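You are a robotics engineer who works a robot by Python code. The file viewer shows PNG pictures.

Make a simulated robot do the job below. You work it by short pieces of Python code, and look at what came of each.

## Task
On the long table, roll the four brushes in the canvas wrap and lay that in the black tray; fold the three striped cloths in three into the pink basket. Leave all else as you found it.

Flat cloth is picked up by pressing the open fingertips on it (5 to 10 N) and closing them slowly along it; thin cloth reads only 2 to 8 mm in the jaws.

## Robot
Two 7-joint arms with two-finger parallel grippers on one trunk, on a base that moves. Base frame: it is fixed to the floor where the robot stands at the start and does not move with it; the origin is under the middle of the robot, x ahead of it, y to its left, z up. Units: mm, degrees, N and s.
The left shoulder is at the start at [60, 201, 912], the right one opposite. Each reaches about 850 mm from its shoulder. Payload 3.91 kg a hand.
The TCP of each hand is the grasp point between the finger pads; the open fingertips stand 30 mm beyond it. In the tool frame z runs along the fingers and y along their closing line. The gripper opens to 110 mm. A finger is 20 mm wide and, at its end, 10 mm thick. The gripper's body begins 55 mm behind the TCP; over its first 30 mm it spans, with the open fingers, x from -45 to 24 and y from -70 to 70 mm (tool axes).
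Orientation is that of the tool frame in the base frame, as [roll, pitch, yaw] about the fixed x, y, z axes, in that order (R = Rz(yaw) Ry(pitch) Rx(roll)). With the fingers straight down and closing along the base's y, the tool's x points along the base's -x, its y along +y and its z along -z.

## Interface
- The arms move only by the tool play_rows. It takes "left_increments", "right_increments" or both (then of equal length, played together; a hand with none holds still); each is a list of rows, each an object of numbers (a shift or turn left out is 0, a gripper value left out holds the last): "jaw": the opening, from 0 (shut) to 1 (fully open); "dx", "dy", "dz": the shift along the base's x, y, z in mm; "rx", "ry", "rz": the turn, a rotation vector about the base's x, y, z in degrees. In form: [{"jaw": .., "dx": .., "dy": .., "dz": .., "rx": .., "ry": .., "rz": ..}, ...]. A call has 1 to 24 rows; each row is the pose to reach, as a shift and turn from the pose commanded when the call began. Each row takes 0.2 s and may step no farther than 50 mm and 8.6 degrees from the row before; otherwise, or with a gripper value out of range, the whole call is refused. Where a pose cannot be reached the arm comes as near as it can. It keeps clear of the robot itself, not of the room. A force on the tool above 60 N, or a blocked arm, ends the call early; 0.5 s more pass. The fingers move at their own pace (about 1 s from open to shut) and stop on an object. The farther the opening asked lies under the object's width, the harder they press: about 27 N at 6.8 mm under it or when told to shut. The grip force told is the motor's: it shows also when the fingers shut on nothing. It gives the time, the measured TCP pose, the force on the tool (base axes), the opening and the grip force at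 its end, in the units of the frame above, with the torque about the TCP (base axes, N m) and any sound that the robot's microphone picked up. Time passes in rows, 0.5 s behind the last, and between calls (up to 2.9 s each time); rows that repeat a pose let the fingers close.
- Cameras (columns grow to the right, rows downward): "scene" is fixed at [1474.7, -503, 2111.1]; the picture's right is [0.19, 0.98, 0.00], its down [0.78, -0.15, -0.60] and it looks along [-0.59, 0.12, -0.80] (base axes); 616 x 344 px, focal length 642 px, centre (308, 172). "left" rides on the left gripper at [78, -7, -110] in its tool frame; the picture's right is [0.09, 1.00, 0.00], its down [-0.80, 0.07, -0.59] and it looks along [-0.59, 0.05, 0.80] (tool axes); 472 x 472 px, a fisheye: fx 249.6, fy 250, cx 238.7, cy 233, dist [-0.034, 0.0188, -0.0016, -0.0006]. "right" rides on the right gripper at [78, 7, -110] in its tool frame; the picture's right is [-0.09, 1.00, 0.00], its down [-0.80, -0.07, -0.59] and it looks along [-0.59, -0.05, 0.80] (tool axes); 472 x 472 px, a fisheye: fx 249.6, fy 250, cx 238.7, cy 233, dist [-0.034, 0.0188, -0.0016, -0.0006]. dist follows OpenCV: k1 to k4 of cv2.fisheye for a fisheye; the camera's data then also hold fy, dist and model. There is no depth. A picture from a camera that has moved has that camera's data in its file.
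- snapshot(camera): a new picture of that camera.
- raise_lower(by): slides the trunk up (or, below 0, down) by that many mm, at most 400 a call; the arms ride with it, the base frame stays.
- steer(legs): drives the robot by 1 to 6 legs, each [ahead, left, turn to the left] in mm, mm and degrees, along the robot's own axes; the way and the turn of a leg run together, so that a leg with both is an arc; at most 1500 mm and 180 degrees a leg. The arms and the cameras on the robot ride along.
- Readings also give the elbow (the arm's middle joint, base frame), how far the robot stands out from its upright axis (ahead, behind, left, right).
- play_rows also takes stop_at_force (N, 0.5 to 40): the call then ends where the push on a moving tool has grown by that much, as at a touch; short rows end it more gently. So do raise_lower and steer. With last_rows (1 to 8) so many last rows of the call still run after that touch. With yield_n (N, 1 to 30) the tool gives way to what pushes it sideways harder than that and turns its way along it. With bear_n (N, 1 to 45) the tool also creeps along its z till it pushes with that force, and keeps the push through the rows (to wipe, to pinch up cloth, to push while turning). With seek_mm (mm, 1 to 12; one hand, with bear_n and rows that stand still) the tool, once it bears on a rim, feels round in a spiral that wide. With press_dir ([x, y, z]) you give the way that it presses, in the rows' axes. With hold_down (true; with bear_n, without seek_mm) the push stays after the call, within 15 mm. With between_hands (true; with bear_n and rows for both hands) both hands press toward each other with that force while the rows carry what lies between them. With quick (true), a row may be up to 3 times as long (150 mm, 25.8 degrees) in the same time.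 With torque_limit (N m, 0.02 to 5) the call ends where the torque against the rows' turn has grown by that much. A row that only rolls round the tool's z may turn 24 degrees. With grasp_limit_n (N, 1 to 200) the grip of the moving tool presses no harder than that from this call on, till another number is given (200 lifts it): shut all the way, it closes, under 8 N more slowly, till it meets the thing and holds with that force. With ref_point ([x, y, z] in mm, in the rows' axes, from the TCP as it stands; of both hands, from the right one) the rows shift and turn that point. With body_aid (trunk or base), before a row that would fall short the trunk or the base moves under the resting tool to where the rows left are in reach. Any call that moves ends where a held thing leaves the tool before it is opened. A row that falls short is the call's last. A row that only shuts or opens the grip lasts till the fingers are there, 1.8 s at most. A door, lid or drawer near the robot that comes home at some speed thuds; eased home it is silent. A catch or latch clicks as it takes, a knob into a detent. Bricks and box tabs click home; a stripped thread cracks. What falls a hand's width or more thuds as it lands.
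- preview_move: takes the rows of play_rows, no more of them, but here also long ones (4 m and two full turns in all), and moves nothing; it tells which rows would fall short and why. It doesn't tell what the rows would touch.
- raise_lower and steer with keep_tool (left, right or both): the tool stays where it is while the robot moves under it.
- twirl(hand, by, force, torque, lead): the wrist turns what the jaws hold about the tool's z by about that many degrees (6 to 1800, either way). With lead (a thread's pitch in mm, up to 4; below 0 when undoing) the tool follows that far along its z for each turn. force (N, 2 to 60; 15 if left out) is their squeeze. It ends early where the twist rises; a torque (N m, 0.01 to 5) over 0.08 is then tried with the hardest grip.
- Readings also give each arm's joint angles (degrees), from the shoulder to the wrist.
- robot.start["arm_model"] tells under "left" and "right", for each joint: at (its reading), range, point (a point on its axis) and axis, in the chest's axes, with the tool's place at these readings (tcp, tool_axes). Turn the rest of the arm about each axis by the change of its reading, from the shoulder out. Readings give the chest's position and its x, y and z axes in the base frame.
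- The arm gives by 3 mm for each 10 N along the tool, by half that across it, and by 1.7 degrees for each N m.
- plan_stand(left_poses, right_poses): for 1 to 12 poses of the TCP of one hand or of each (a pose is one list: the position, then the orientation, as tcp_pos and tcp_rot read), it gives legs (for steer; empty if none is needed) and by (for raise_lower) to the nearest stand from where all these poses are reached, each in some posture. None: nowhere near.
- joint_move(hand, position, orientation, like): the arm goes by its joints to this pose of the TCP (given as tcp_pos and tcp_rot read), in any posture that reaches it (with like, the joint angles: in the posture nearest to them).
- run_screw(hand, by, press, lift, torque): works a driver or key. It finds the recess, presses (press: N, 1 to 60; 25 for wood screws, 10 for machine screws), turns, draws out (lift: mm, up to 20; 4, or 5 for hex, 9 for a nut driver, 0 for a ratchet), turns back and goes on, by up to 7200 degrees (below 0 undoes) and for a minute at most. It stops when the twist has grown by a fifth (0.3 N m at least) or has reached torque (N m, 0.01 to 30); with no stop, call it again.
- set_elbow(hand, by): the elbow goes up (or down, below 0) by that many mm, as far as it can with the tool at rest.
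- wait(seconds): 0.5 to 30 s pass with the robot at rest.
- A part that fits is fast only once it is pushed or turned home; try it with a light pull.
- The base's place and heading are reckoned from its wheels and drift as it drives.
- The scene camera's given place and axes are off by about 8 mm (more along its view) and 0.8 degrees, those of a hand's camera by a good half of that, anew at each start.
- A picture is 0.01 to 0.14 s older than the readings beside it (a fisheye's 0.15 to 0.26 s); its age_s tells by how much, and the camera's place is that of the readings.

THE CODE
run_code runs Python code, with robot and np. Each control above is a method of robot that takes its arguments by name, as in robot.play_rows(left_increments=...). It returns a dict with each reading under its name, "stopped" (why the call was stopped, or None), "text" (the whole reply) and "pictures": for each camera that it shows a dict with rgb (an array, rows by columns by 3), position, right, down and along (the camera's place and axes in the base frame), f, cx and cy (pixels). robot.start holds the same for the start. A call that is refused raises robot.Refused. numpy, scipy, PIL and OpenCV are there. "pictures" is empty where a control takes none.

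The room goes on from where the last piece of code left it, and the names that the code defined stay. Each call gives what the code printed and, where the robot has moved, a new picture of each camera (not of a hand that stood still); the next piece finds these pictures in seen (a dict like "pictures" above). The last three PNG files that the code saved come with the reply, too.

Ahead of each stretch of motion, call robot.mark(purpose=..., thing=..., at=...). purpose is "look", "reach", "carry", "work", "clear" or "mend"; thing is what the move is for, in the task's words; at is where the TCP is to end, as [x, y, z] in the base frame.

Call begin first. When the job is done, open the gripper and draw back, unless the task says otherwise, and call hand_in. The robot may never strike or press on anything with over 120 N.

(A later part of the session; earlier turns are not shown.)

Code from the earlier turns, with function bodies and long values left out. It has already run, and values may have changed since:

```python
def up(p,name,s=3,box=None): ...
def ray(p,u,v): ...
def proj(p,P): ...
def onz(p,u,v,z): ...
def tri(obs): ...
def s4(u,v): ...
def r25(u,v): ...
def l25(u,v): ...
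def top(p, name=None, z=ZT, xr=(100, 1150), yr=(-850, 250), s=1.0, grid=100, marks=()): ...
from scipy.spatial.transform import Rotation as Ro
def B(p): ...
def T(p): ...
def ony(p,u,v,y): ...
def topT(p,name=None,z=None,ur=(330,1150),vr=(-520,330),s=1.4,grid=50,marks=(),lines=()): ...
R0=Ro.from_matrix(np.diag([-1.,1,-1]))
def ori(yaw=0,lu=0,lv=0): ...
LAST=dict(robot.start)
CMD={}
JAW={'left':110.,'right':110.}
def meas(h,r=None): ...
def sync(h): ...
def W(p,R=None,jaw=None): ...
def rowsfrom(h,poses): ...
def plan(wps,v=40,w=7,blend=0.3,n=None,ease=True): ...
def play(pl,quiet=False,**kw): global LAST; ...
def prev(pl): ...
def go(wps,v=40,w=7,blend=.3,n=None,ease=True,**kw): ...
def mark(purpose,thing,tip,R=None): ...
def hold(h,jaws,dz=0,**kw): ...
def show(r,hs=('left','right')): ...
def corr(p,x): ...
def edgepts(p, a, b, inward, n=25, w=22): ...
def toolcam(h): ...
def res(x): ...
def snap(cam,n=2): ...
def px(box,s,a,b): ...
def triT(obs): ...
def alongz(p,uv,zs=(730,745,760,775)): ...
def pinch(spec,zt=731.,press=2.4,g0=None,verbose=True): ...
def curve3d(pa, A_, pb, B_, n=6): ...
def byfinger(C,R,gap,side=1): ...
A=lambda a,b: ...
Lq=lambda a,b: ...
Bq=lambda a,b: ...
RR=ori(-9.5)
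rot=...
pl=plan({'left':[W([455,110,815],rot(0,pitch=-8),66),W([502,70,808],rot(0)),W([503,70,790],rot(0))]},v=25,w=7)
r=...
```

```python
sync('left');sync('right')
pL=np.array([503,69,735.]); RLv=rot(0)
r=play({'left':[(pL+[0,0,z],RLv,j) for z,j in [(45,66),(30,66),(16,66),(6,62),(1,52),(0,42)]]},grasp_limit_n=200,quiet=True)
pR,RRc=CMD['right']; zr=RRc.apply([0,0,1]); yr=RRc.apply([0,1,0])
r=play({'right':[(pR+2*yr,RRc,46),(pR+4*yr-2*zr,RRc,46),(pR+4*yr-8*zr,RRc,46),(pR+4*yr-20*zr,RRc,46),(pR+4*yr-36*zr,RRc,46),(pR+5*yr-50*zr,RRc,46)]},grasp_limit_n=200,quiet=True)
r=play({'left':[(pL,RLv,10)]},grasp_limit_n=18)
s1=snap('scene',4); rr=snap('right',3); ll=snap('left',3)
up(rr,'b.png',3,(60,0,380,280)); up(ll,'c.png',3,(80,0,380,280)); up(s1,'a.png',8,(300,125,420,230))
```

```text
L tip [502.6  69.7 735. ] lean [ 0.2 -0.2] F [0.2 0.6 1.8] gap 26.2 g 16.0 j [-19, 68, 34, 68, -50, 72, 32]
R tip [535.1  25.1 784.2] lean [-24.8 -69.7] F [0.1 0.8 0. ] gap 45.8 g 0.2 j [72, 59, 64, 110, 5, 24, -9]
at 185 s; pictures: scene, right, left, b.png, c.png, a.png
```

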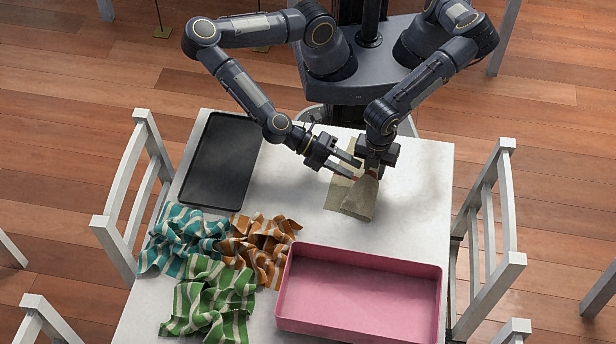

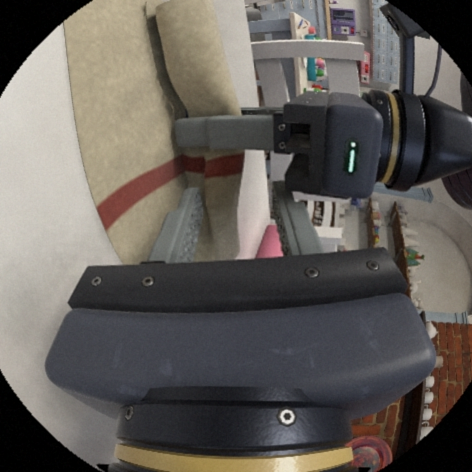

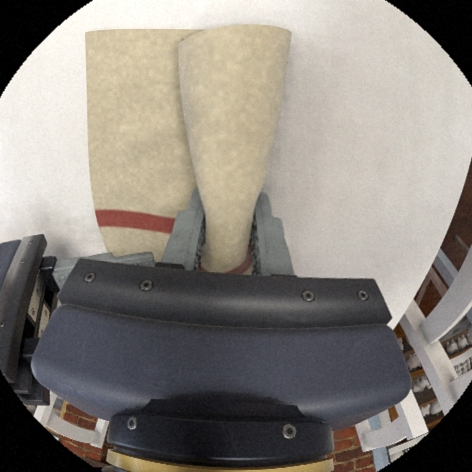

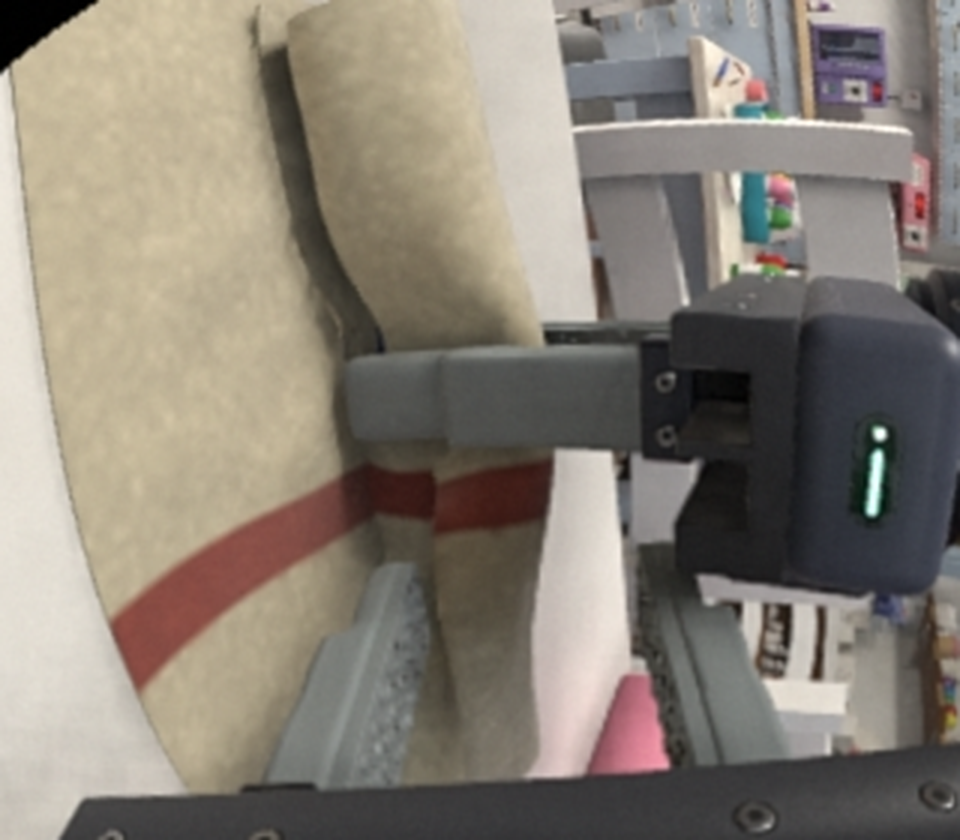

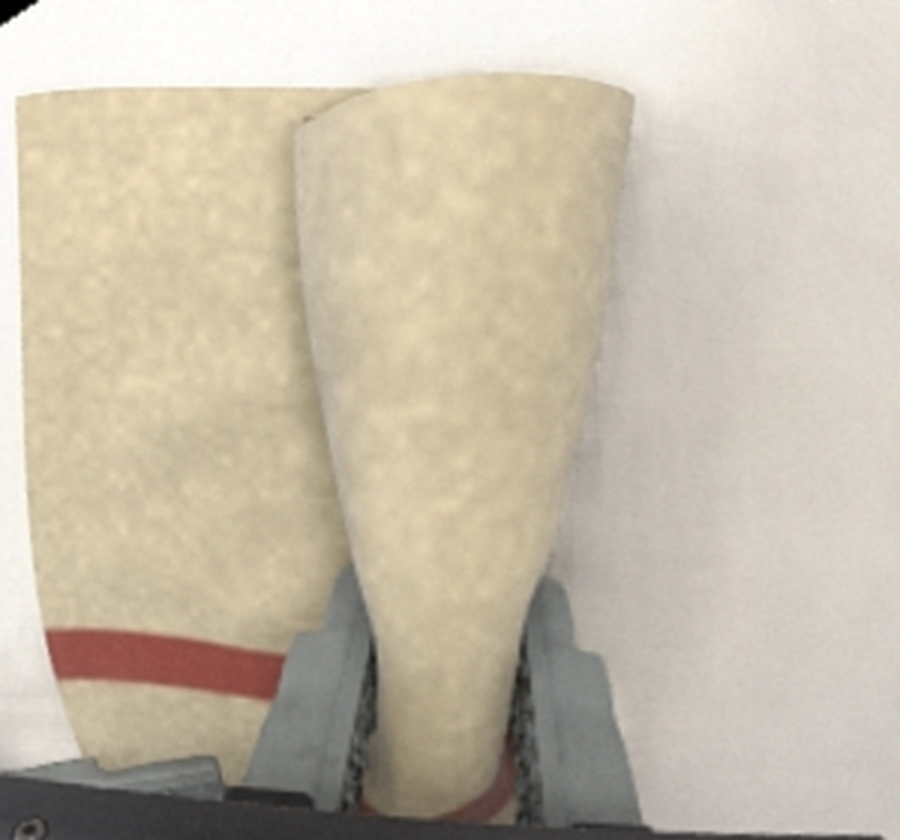

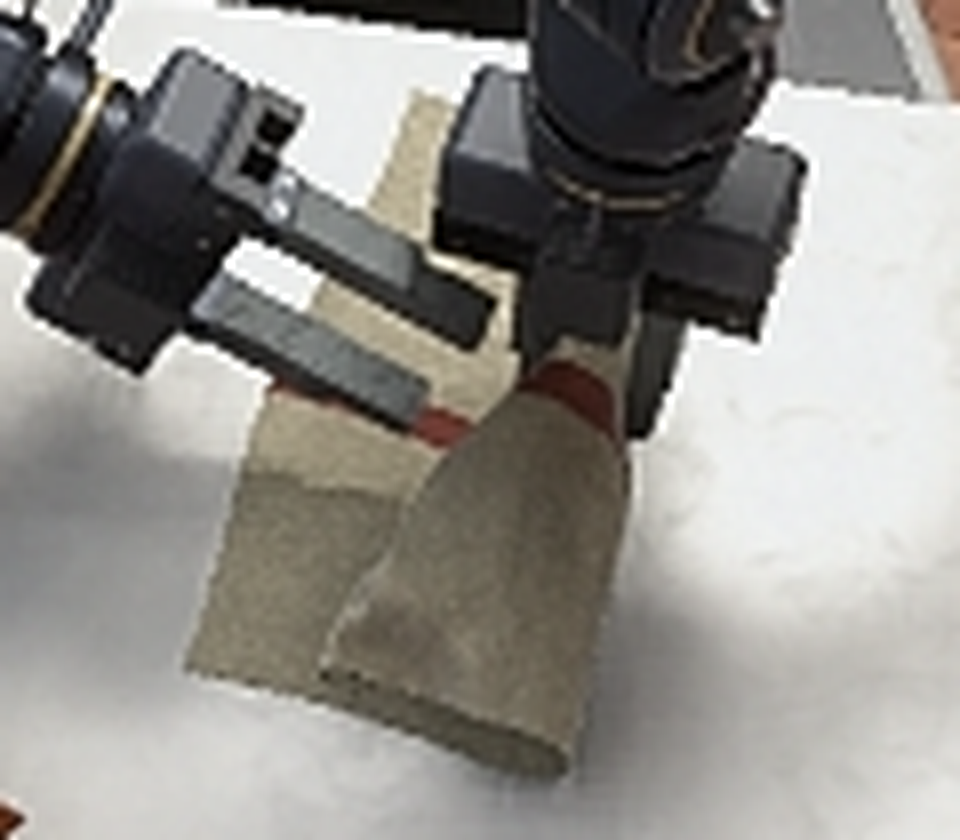

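```python
rr=snap('right',8); s1=snap('scene',8)
def onv(p,uv,v):
    o,d=ray(p,*uv); o=T(o); d=T(d); return (o+d*(v-o[1])/d[1]).round(1)
Bq=lambda a,b:px((60,0),3,a,b)
print('top',onv(rr,Bq(552,490),66),'step',onv(rr,Bq(437,500),50),'foot',T(onz(rr,*Bq(367,490),731)).round(),'blue',onv(rr,Bq(378,340),59))
im=(255*(rr['rgb']/255.)**.65).astype(np.uint8)
up(im,'b.png',7,(135,0,255,130)); up(im,'c.png',7,(150,135,260,265)); up(s1,'a.png',14,(330,165,390,228))
```

```text
top [535.3  66.  776. ] step [529.9  50.  751.1] foot [527.  50. 731.] blue [488.3  59.  739.9]
at 185 s; pictures: b.png, c.png, a.png
```

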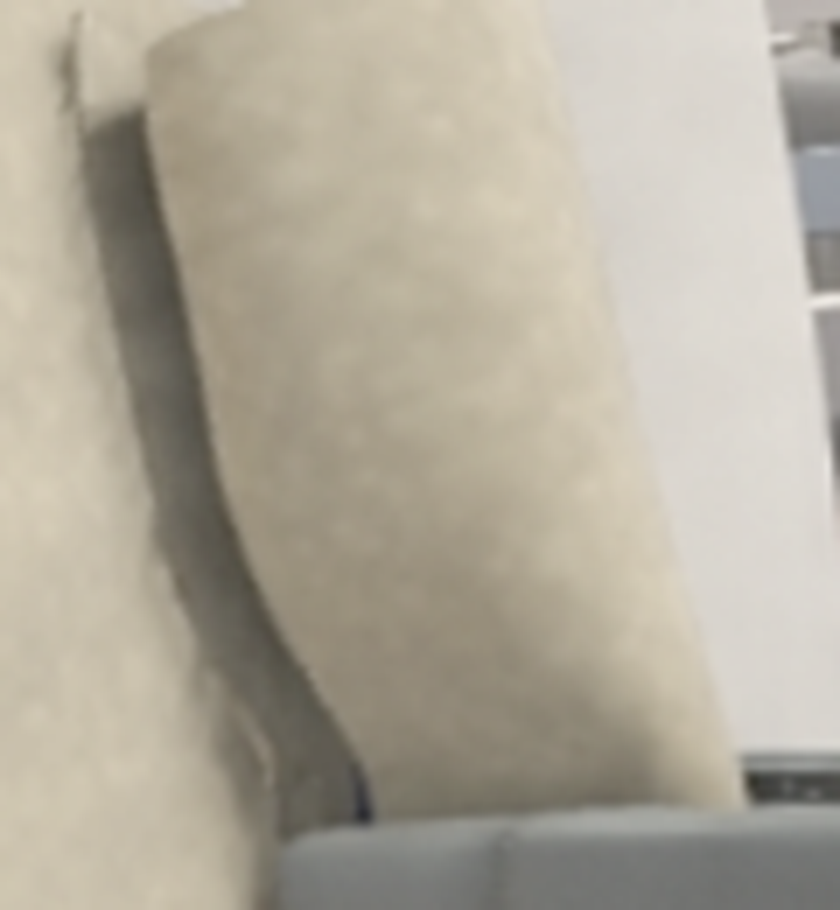

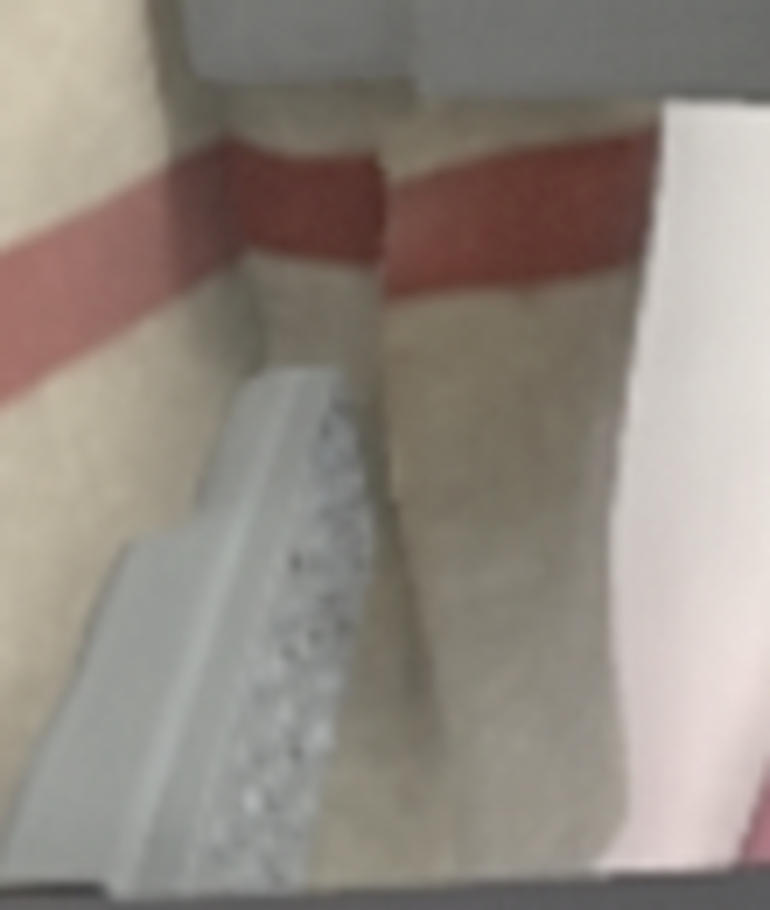

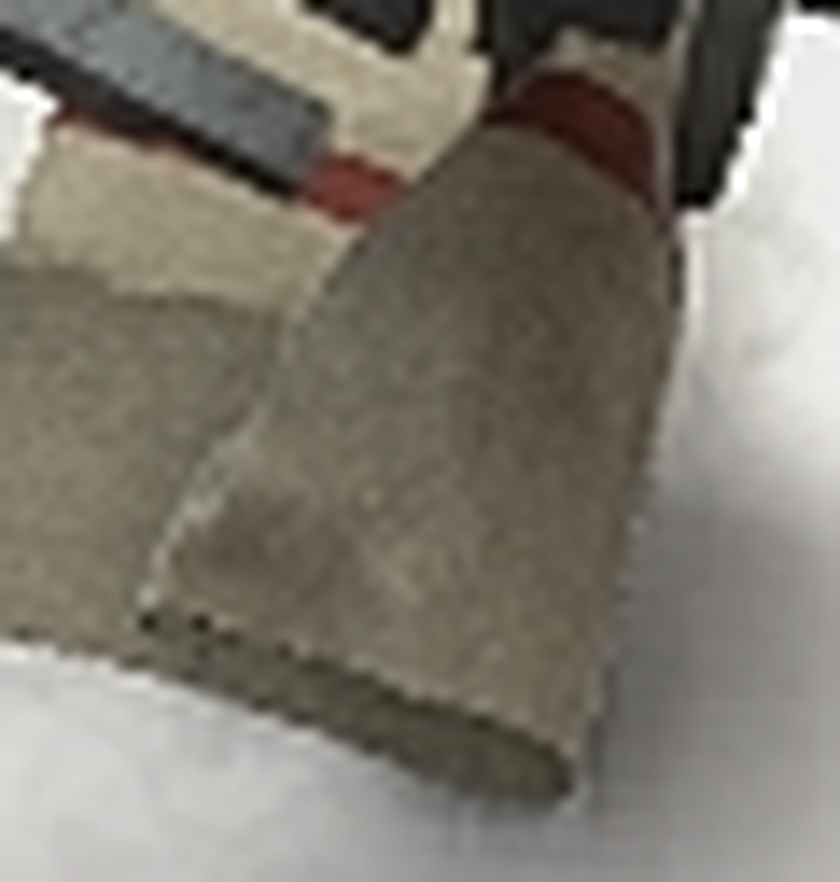

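```python
mark('mend','canvas wrap',[512,-35,760],rot(62))
sync('left');sync('right'); Rq=rot(62)
def lower_corner(Q,R,gap): return np.array(Q,float)+(gap/2+9)*R.apply([0,1,0])   # tip centre from the right finger's outer tip corner
r=play({'right':[(lower_corner([521,14,z],Rq,46),Rq,None) for z in (745,738,734,731.5,730,729)]},stop_at_force=3)
Q=CMD['right'][0]-(23+9)*Rq.apply([0,1,0]); print('contact',Q)
pL=np.array([502.6,72.5,735.8])
r=play({'left':[(pL,RLv,34)]},grasp_limit_n=200)
d=np.array([-0.165,-0.986,0])
r=play({'right':[(lower_corner(Q+[0,0,-1.8]+d*s,Rq,46),Rq,None) for s in (0,3,9,16,23,30,37,43,47,48)]})
s1=snap('scene',4); rr=snap('right',3); ll=snap('left',3)
up(rr,'b.png',3,(60,0,380,280)); up(ll,'c.png',2,(40,0,380,280)); up(s1,'a.png',8,(300,125,420,230))
```

```text
L tip [502.1  69.8 734. ] lean [-0.  -0.1] F [-1.4  0.4  0.3] gap 25.9 g 15.3 j [-19, 68, 34, 68, -50, 72, 32]
R tip [530.1  27.1 778.9] lean [-20.6 -65.8] F [ 1.9  0.2 -0.9] gap 45.4 g 0.1 j [69, 55, 62, 112, 5, 22, -7]
  | stopped in row 1 (right hand): the force on the tool changed by as much as was asked (hand on the other arm); the commanded pose now lies on the row's line, as far along as the tool got
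contact [527.64187546  12.28098304 750.69142943]
L tip [502.3  72.9 734.4] lean [ 0.1 -0.2] F [ 0.  -0.1 -0.2] gap 33.9 g 0.2 j [-19, 68, 34, 68, -50, 72, 32]
R tip [530.2  26.9 778.8] lean [-20.7 -65.8] F [ 0.5  0.3 -0.1] gap 45.8 g 0.0 j [69, 55, 62, 112, 5, 22, -7]
L tip [502.2  72.8 734.2] lean [ 0.2 -0.2] F [ 0.  -0.1  0. ] gap 33.9 g 0.0 j [-19, 68, 34, 68, -50, 72, 32]
R tip [522.4 -20.9 777. ] lean [-17.6 -62.1] F [ 0.2  0.3 -0.4] gap 45.8 g 0.0 j [76, 50, 62, 112, 5, 28, -8]
at 189 s; pictures: scene, right, left, b.png, c.png, a.png
```

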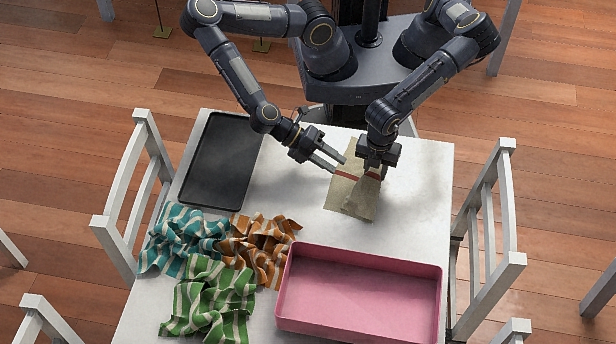

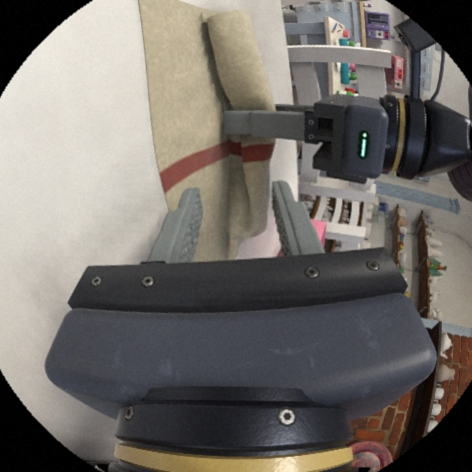

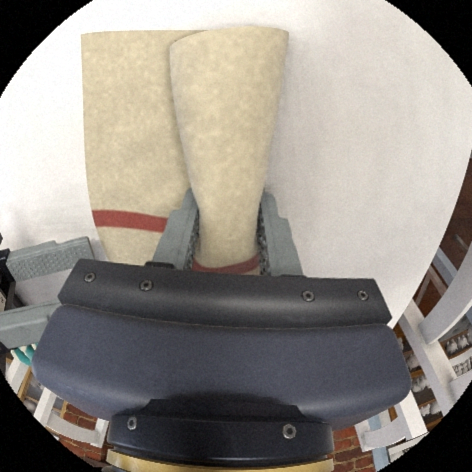

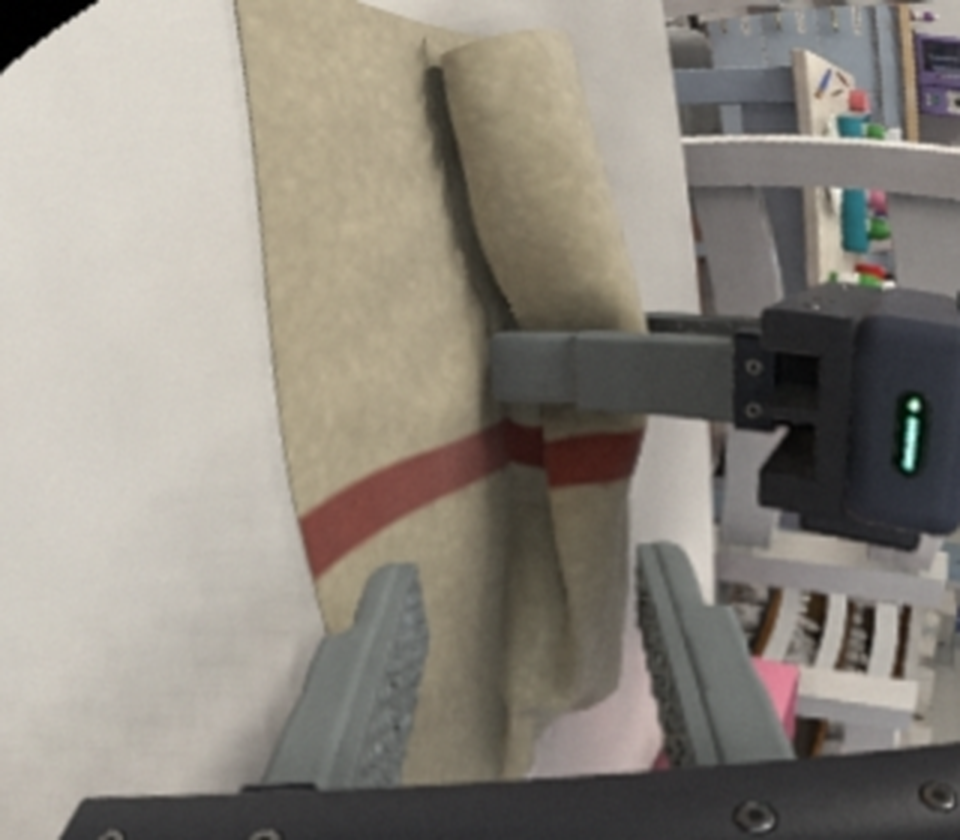

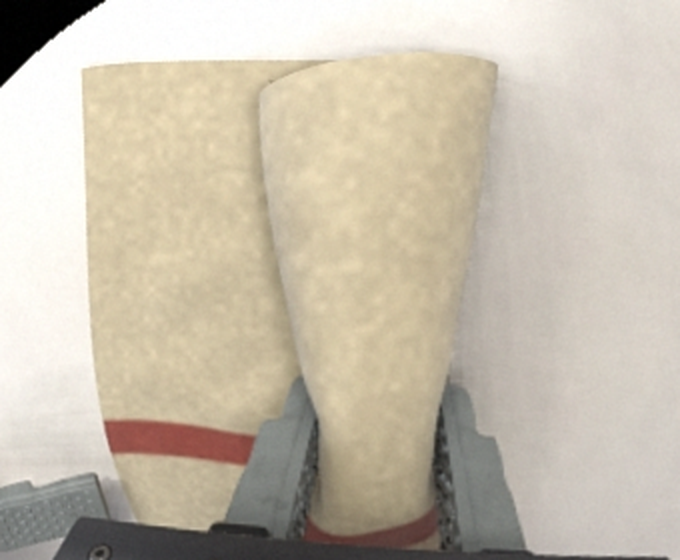

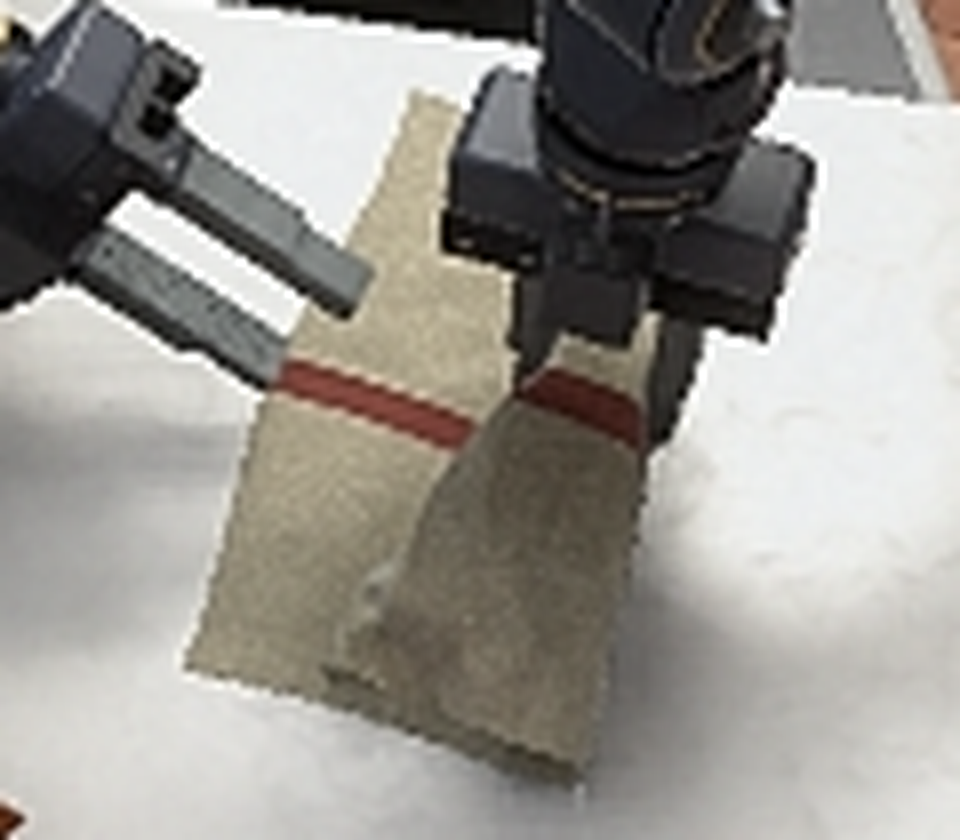

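```python
pS=snap('scene',6); pL=snap('left',4); pR=snap('right',4)
up(pS,'/tmp/s.png',4,(180,40,420,220))
up(pL,'/tmp/l.png',2,(0,0,472,472))
up(pR,'/tmp/r.png',2,(0,0,472,472))
```

```text
at 189 s; pictures: s.png, l.png, r.png
```

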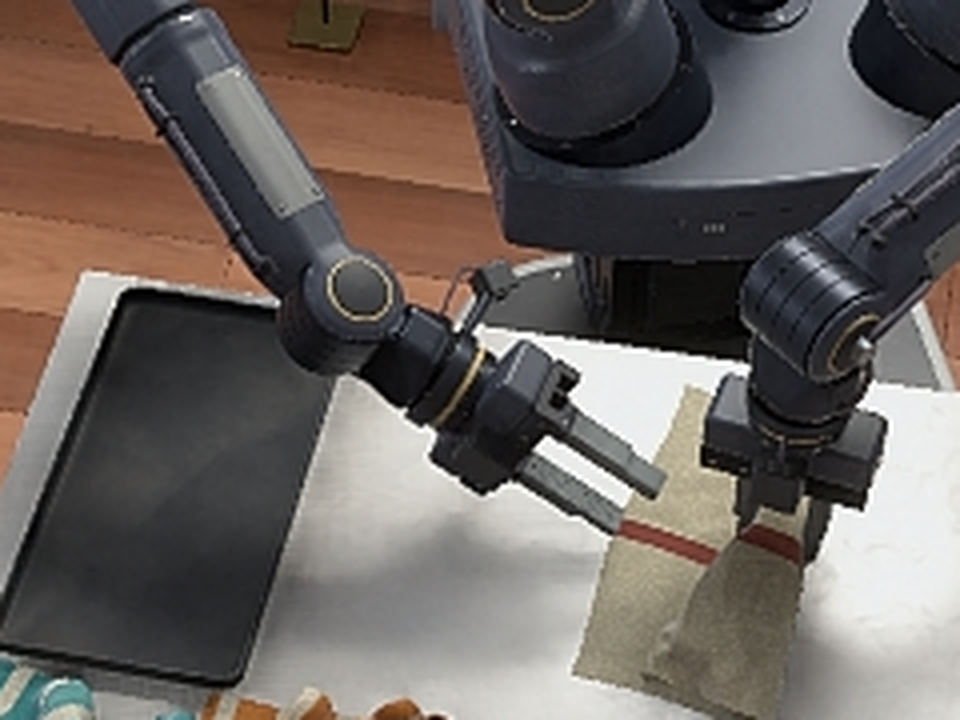

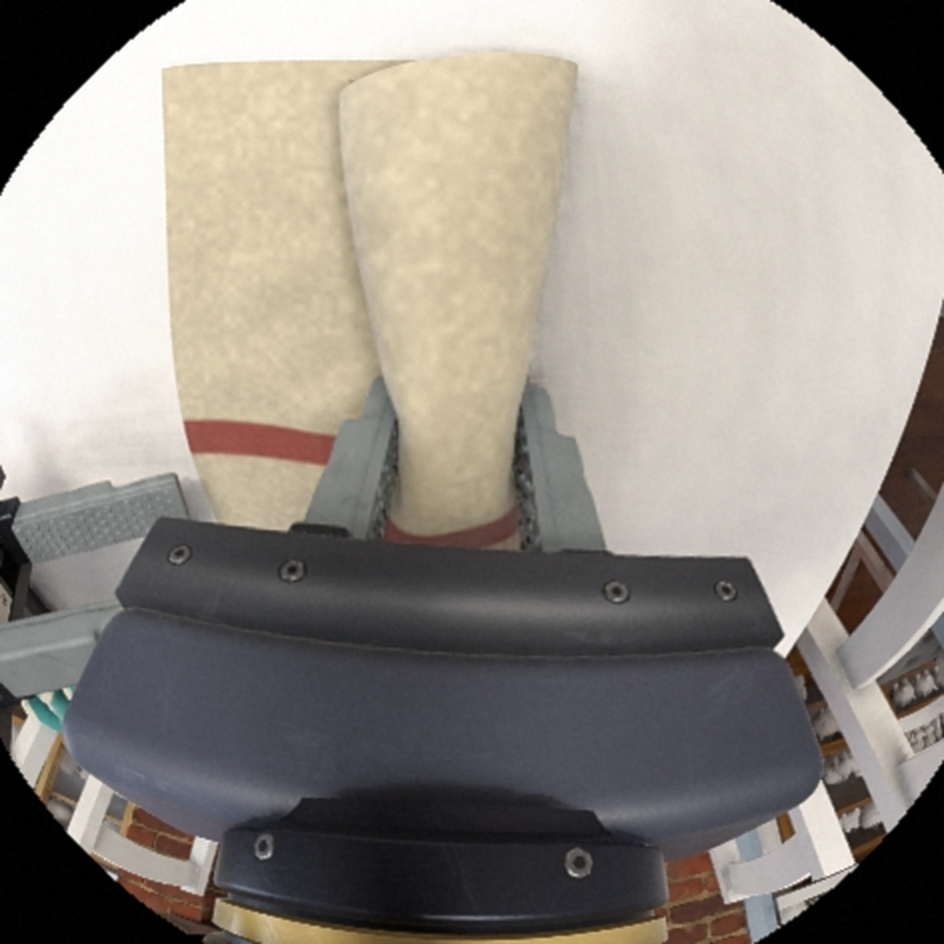

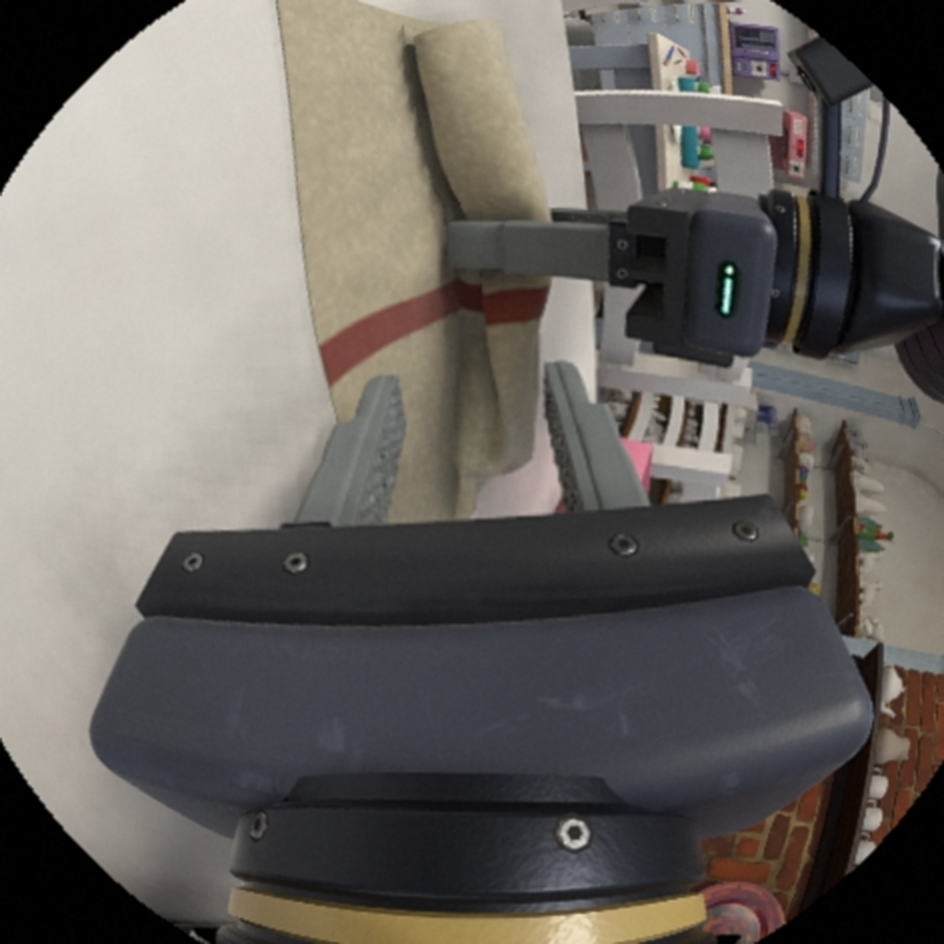

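```python
topT(pS,'/tmp/a.png',731,(360,680),(-100,160),3,20)
topT(pR,'/tmp/b.png',731,(360,680),(-100,160),3,20)
topT(pL,'/tmp/c.png',731,(360,680),(-100,160),3,20)
show(LAST)
print(CMD['right'][0],CMD['left'][0],JAW)
```

```text
L tip [502.2  72.8 734.2] lean [ 0.2 -0.2] F [ 0.  -0.1  0. ] gap 33.9 g 0.0 j [-19, 68, 34, 68, -50, 72, 32]
R tip [522.4 -20.9 777. ] lean [-17.6 -62.1] F [ 0.2  0.3 -0.4] gap 45.8 g 0.0 j [76, 50, 62, 112, 5, 28, -8]
[522.2014005  -20.22995959 777.1457524 ] [502.6  72.5 735.8] {'left': 34, 'right': 46}
at 189 s; pictures: a.png, b.png, c.png
```

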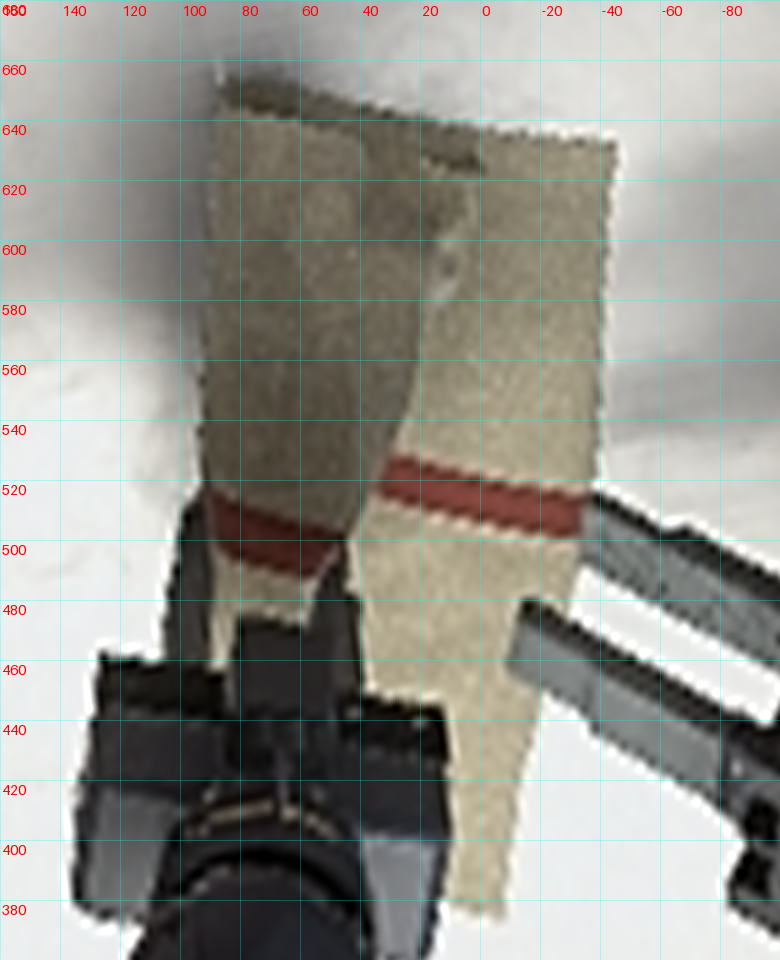

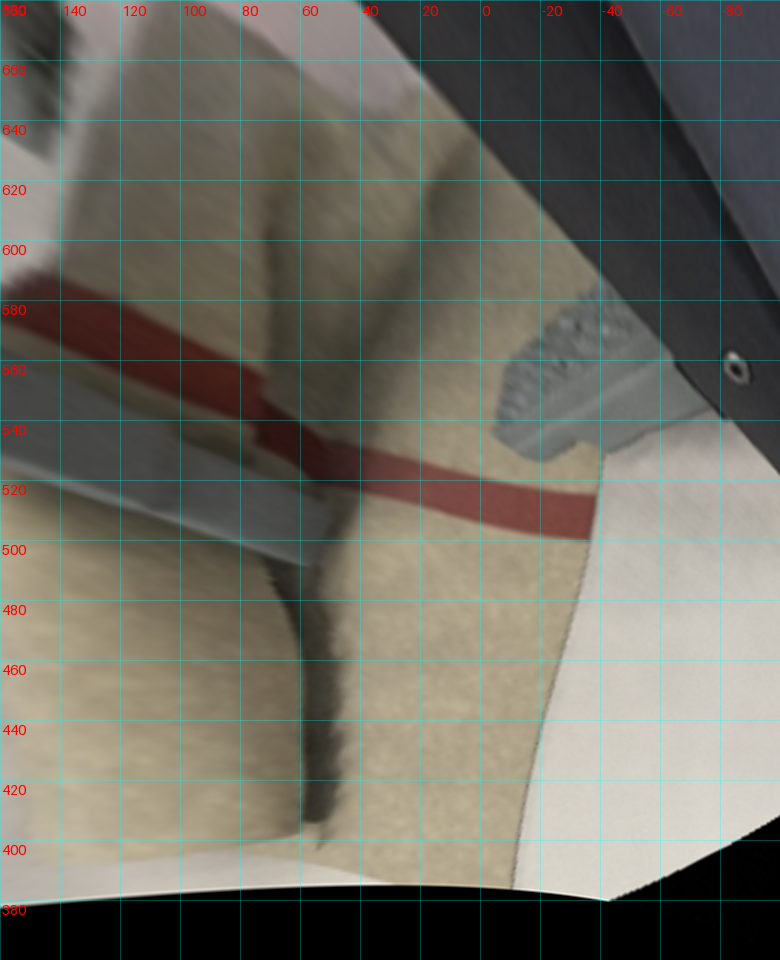

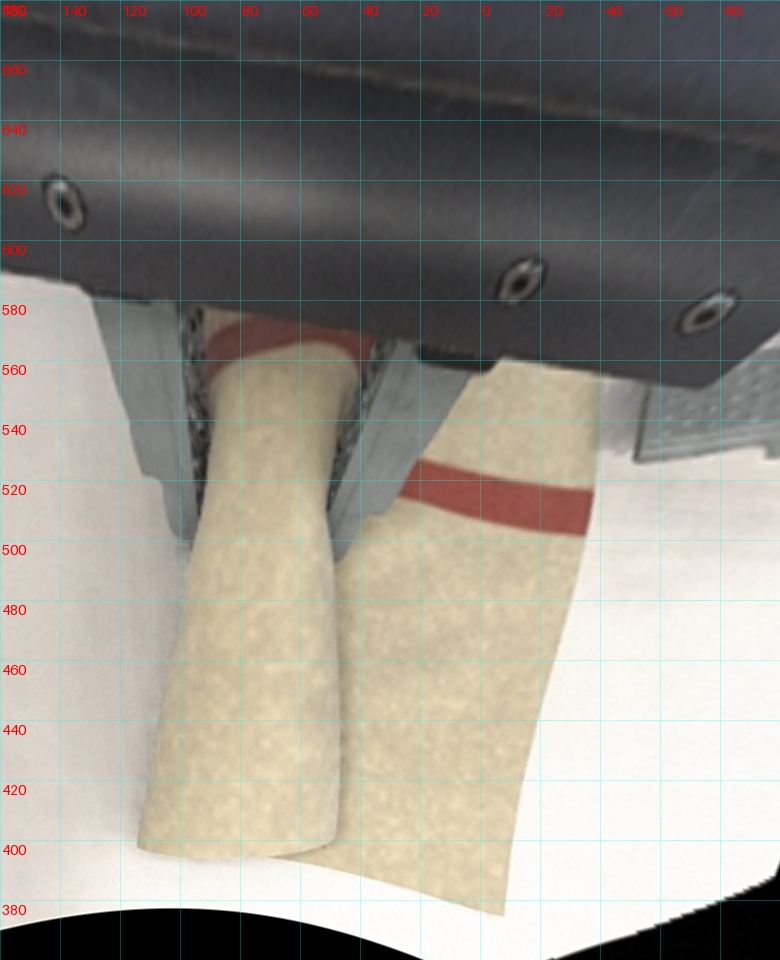

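```python
box=(190,0,310,250)
up(pR,'/tmp/r.png',5,box)
for uv in [(273.5,145),(271,160),(274,110),(265,70),(248,12),(266,225)]:
    print(uv,[onv(pR,uv,v).tolist() for v in (65,75,85)])
for uv in [(243,144),(244,161),(229,142),(229,153)]:
    print('front',uv,[onv(pR,uv,v).tolist() for v in (45,55)])
RR=rot(62)
Q=np.array([514,4,731.]); print(lower_corner(Q,RR,46))
```

```text
(273.5, 145) [[527.8, 65.0, 771.3], [532.9, 75.0, 767.2], [538.0, 85.0, 763.1]]
(271, 160) [[544.5, 65.0, 767.1], [550.4, 75.0, 762.8], [556.3, 85.0, 758.6]]
(274, 110) [[493.0, 65.0, 775.4], [496.3, 75.0, 771.5], [499.6, 85.0, 767.7]]
(265, 70) [[456.7, 65.0, 772.0], [458.1, 75.0, 768.0], [459.5, 85.0, 764.0]]
(248, 12) [[404.5, 65.0, 765.8], [403.3, 75.0, 761.5], [402.1, 85.0, 757.1]]
(266, 225) [[634.8, 65.0, 752.6], [645.3, 75.0, 747.6], [655.8, 85.0, 742.6]]
front (243, 144) [[518.9, 45.0, 750.9], [524.0, 55.0, 745.2]]
front (244, 161) [[536.6, 45.0, 748.9], [542.7, 55.0, 743.1]]
front (229, 142) [[517.6, 45.0, 737.1], [522.6, 55.0, 730.6]]
front (229, 153) [[529.2, 45.0, 734.6], [534.9, 55.0, 728.0]]
[516.47952504  18.81705737 759.25432297]
at 189 s; pictures: r.png
```

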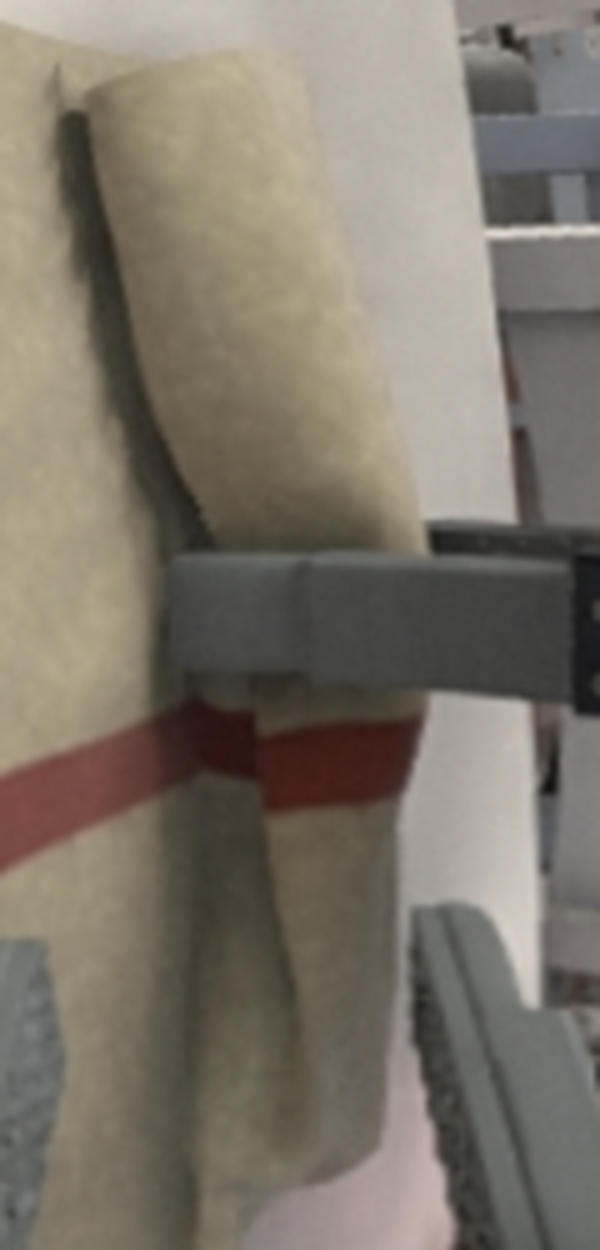

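```python
RR=rot(62)
Q=np.array([513,2,731.]); P0=lower_corner(Q,RR,46)
d=Ro.from_euler('z',-9.5,degrees=True).apply([0,-1,0])
mark('reach','canvas wrap',P0,RR)
pl=plan({'right':[W(P0+[0,-4,9],RR),W(P0+[0,0,4],RR)]},v=22)
r=prev(pl)
if 'every row' in r['text']:
    r=play(pl)
    F0=T(r['right_force'])
    if abs(F0[2])<2.5:
        r=play({'right':[(P0+[0,0,z],RR,None) for z in (2,0,-1.5,-3,-4.5)]},stop_at_force=3)
        print(CMD['right'][0],P0)
```

```text
preview 4 rows: every row is in reach
L tip [502.2  72.8 734.3] lean [ 0.2 -0.2] F [ 0.  -0.1 -0.1] gap 33.9 g 0.1 j [-19, 68, 34, 68, -50, 72, 32]
R tip [515.   16.7 763.5] lean [-17.6 -62.1] F [-0.3  0.7  0.1] gap 45.8 g 0.0 j [70, 52, 60, 114, 4, 21, -7]
L tip [502.2  72.8 734.2] lean [ 0.2 -0.2] F [ 0.   0.  -0.2] gap 33.9 g 0.2 j [-19, 68, 34, 68, -50, 72, 32]
R tip [514.9  17.1 760.4] lean [-17.6 -62.1] F [0.3 0.2 1.1] gap 45.4 g 0.1 j [70, 53, 59, 114, 4, 21, -7]
  | stopped in row 4 (right hand): the force on the tool changed by as much as was asked; the commanded pose now lies on the row's line, as far along as the tool got
[514.94897872  17.12605027 760.40114012] [515.47952504  16.81705737 759.25432297]
at 192 s; pictures: scene, right
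```

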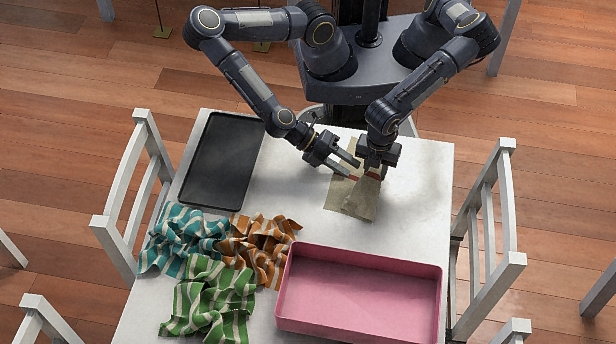

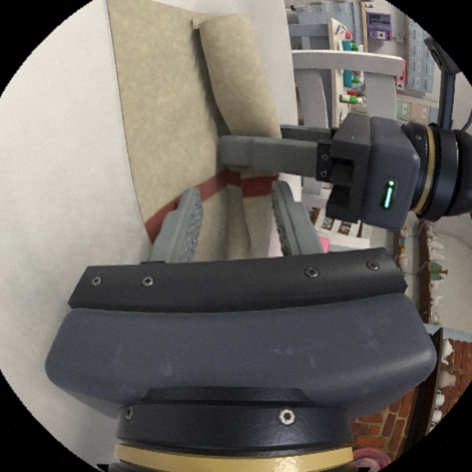

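```python
P1=CMD['right'][0]+[0,0,-1.5]
mark('work','canvas wrap',P1+40*d,RR)
r=play({'right':[(P1+s*d,RR,None) for s in (2,8,16,24,32,38,40)]})
pS=snap('scene',6); pL=snap('left',4); pR=snap('right',4)
up(pS,'/tmp/s.png',6,(290,120,420,235))
up(pL,'/tmp/l.png',3,(50,0,380,300))
up(pR,'/tmp/r.png',3,(60,0,380,300))
```

```text
L tip [502.2  72.6 734.3] lean [ 0.2 -0.2] F [-0.2 -0.8 -0.1] gap 34.2 g 0.6 j [-19, 68, 34, 68, -50, 72, 32]
R tip [508.2 -21.8 760. ] lean [-17.5 -61.8] F [0.3 2.4 3.3] gap 44.8 g 0.2 j [77, 52, 61, 115, 4, 26, -10]
at 194 s; pictures: scene, right, s.png, l.png, r.png
```

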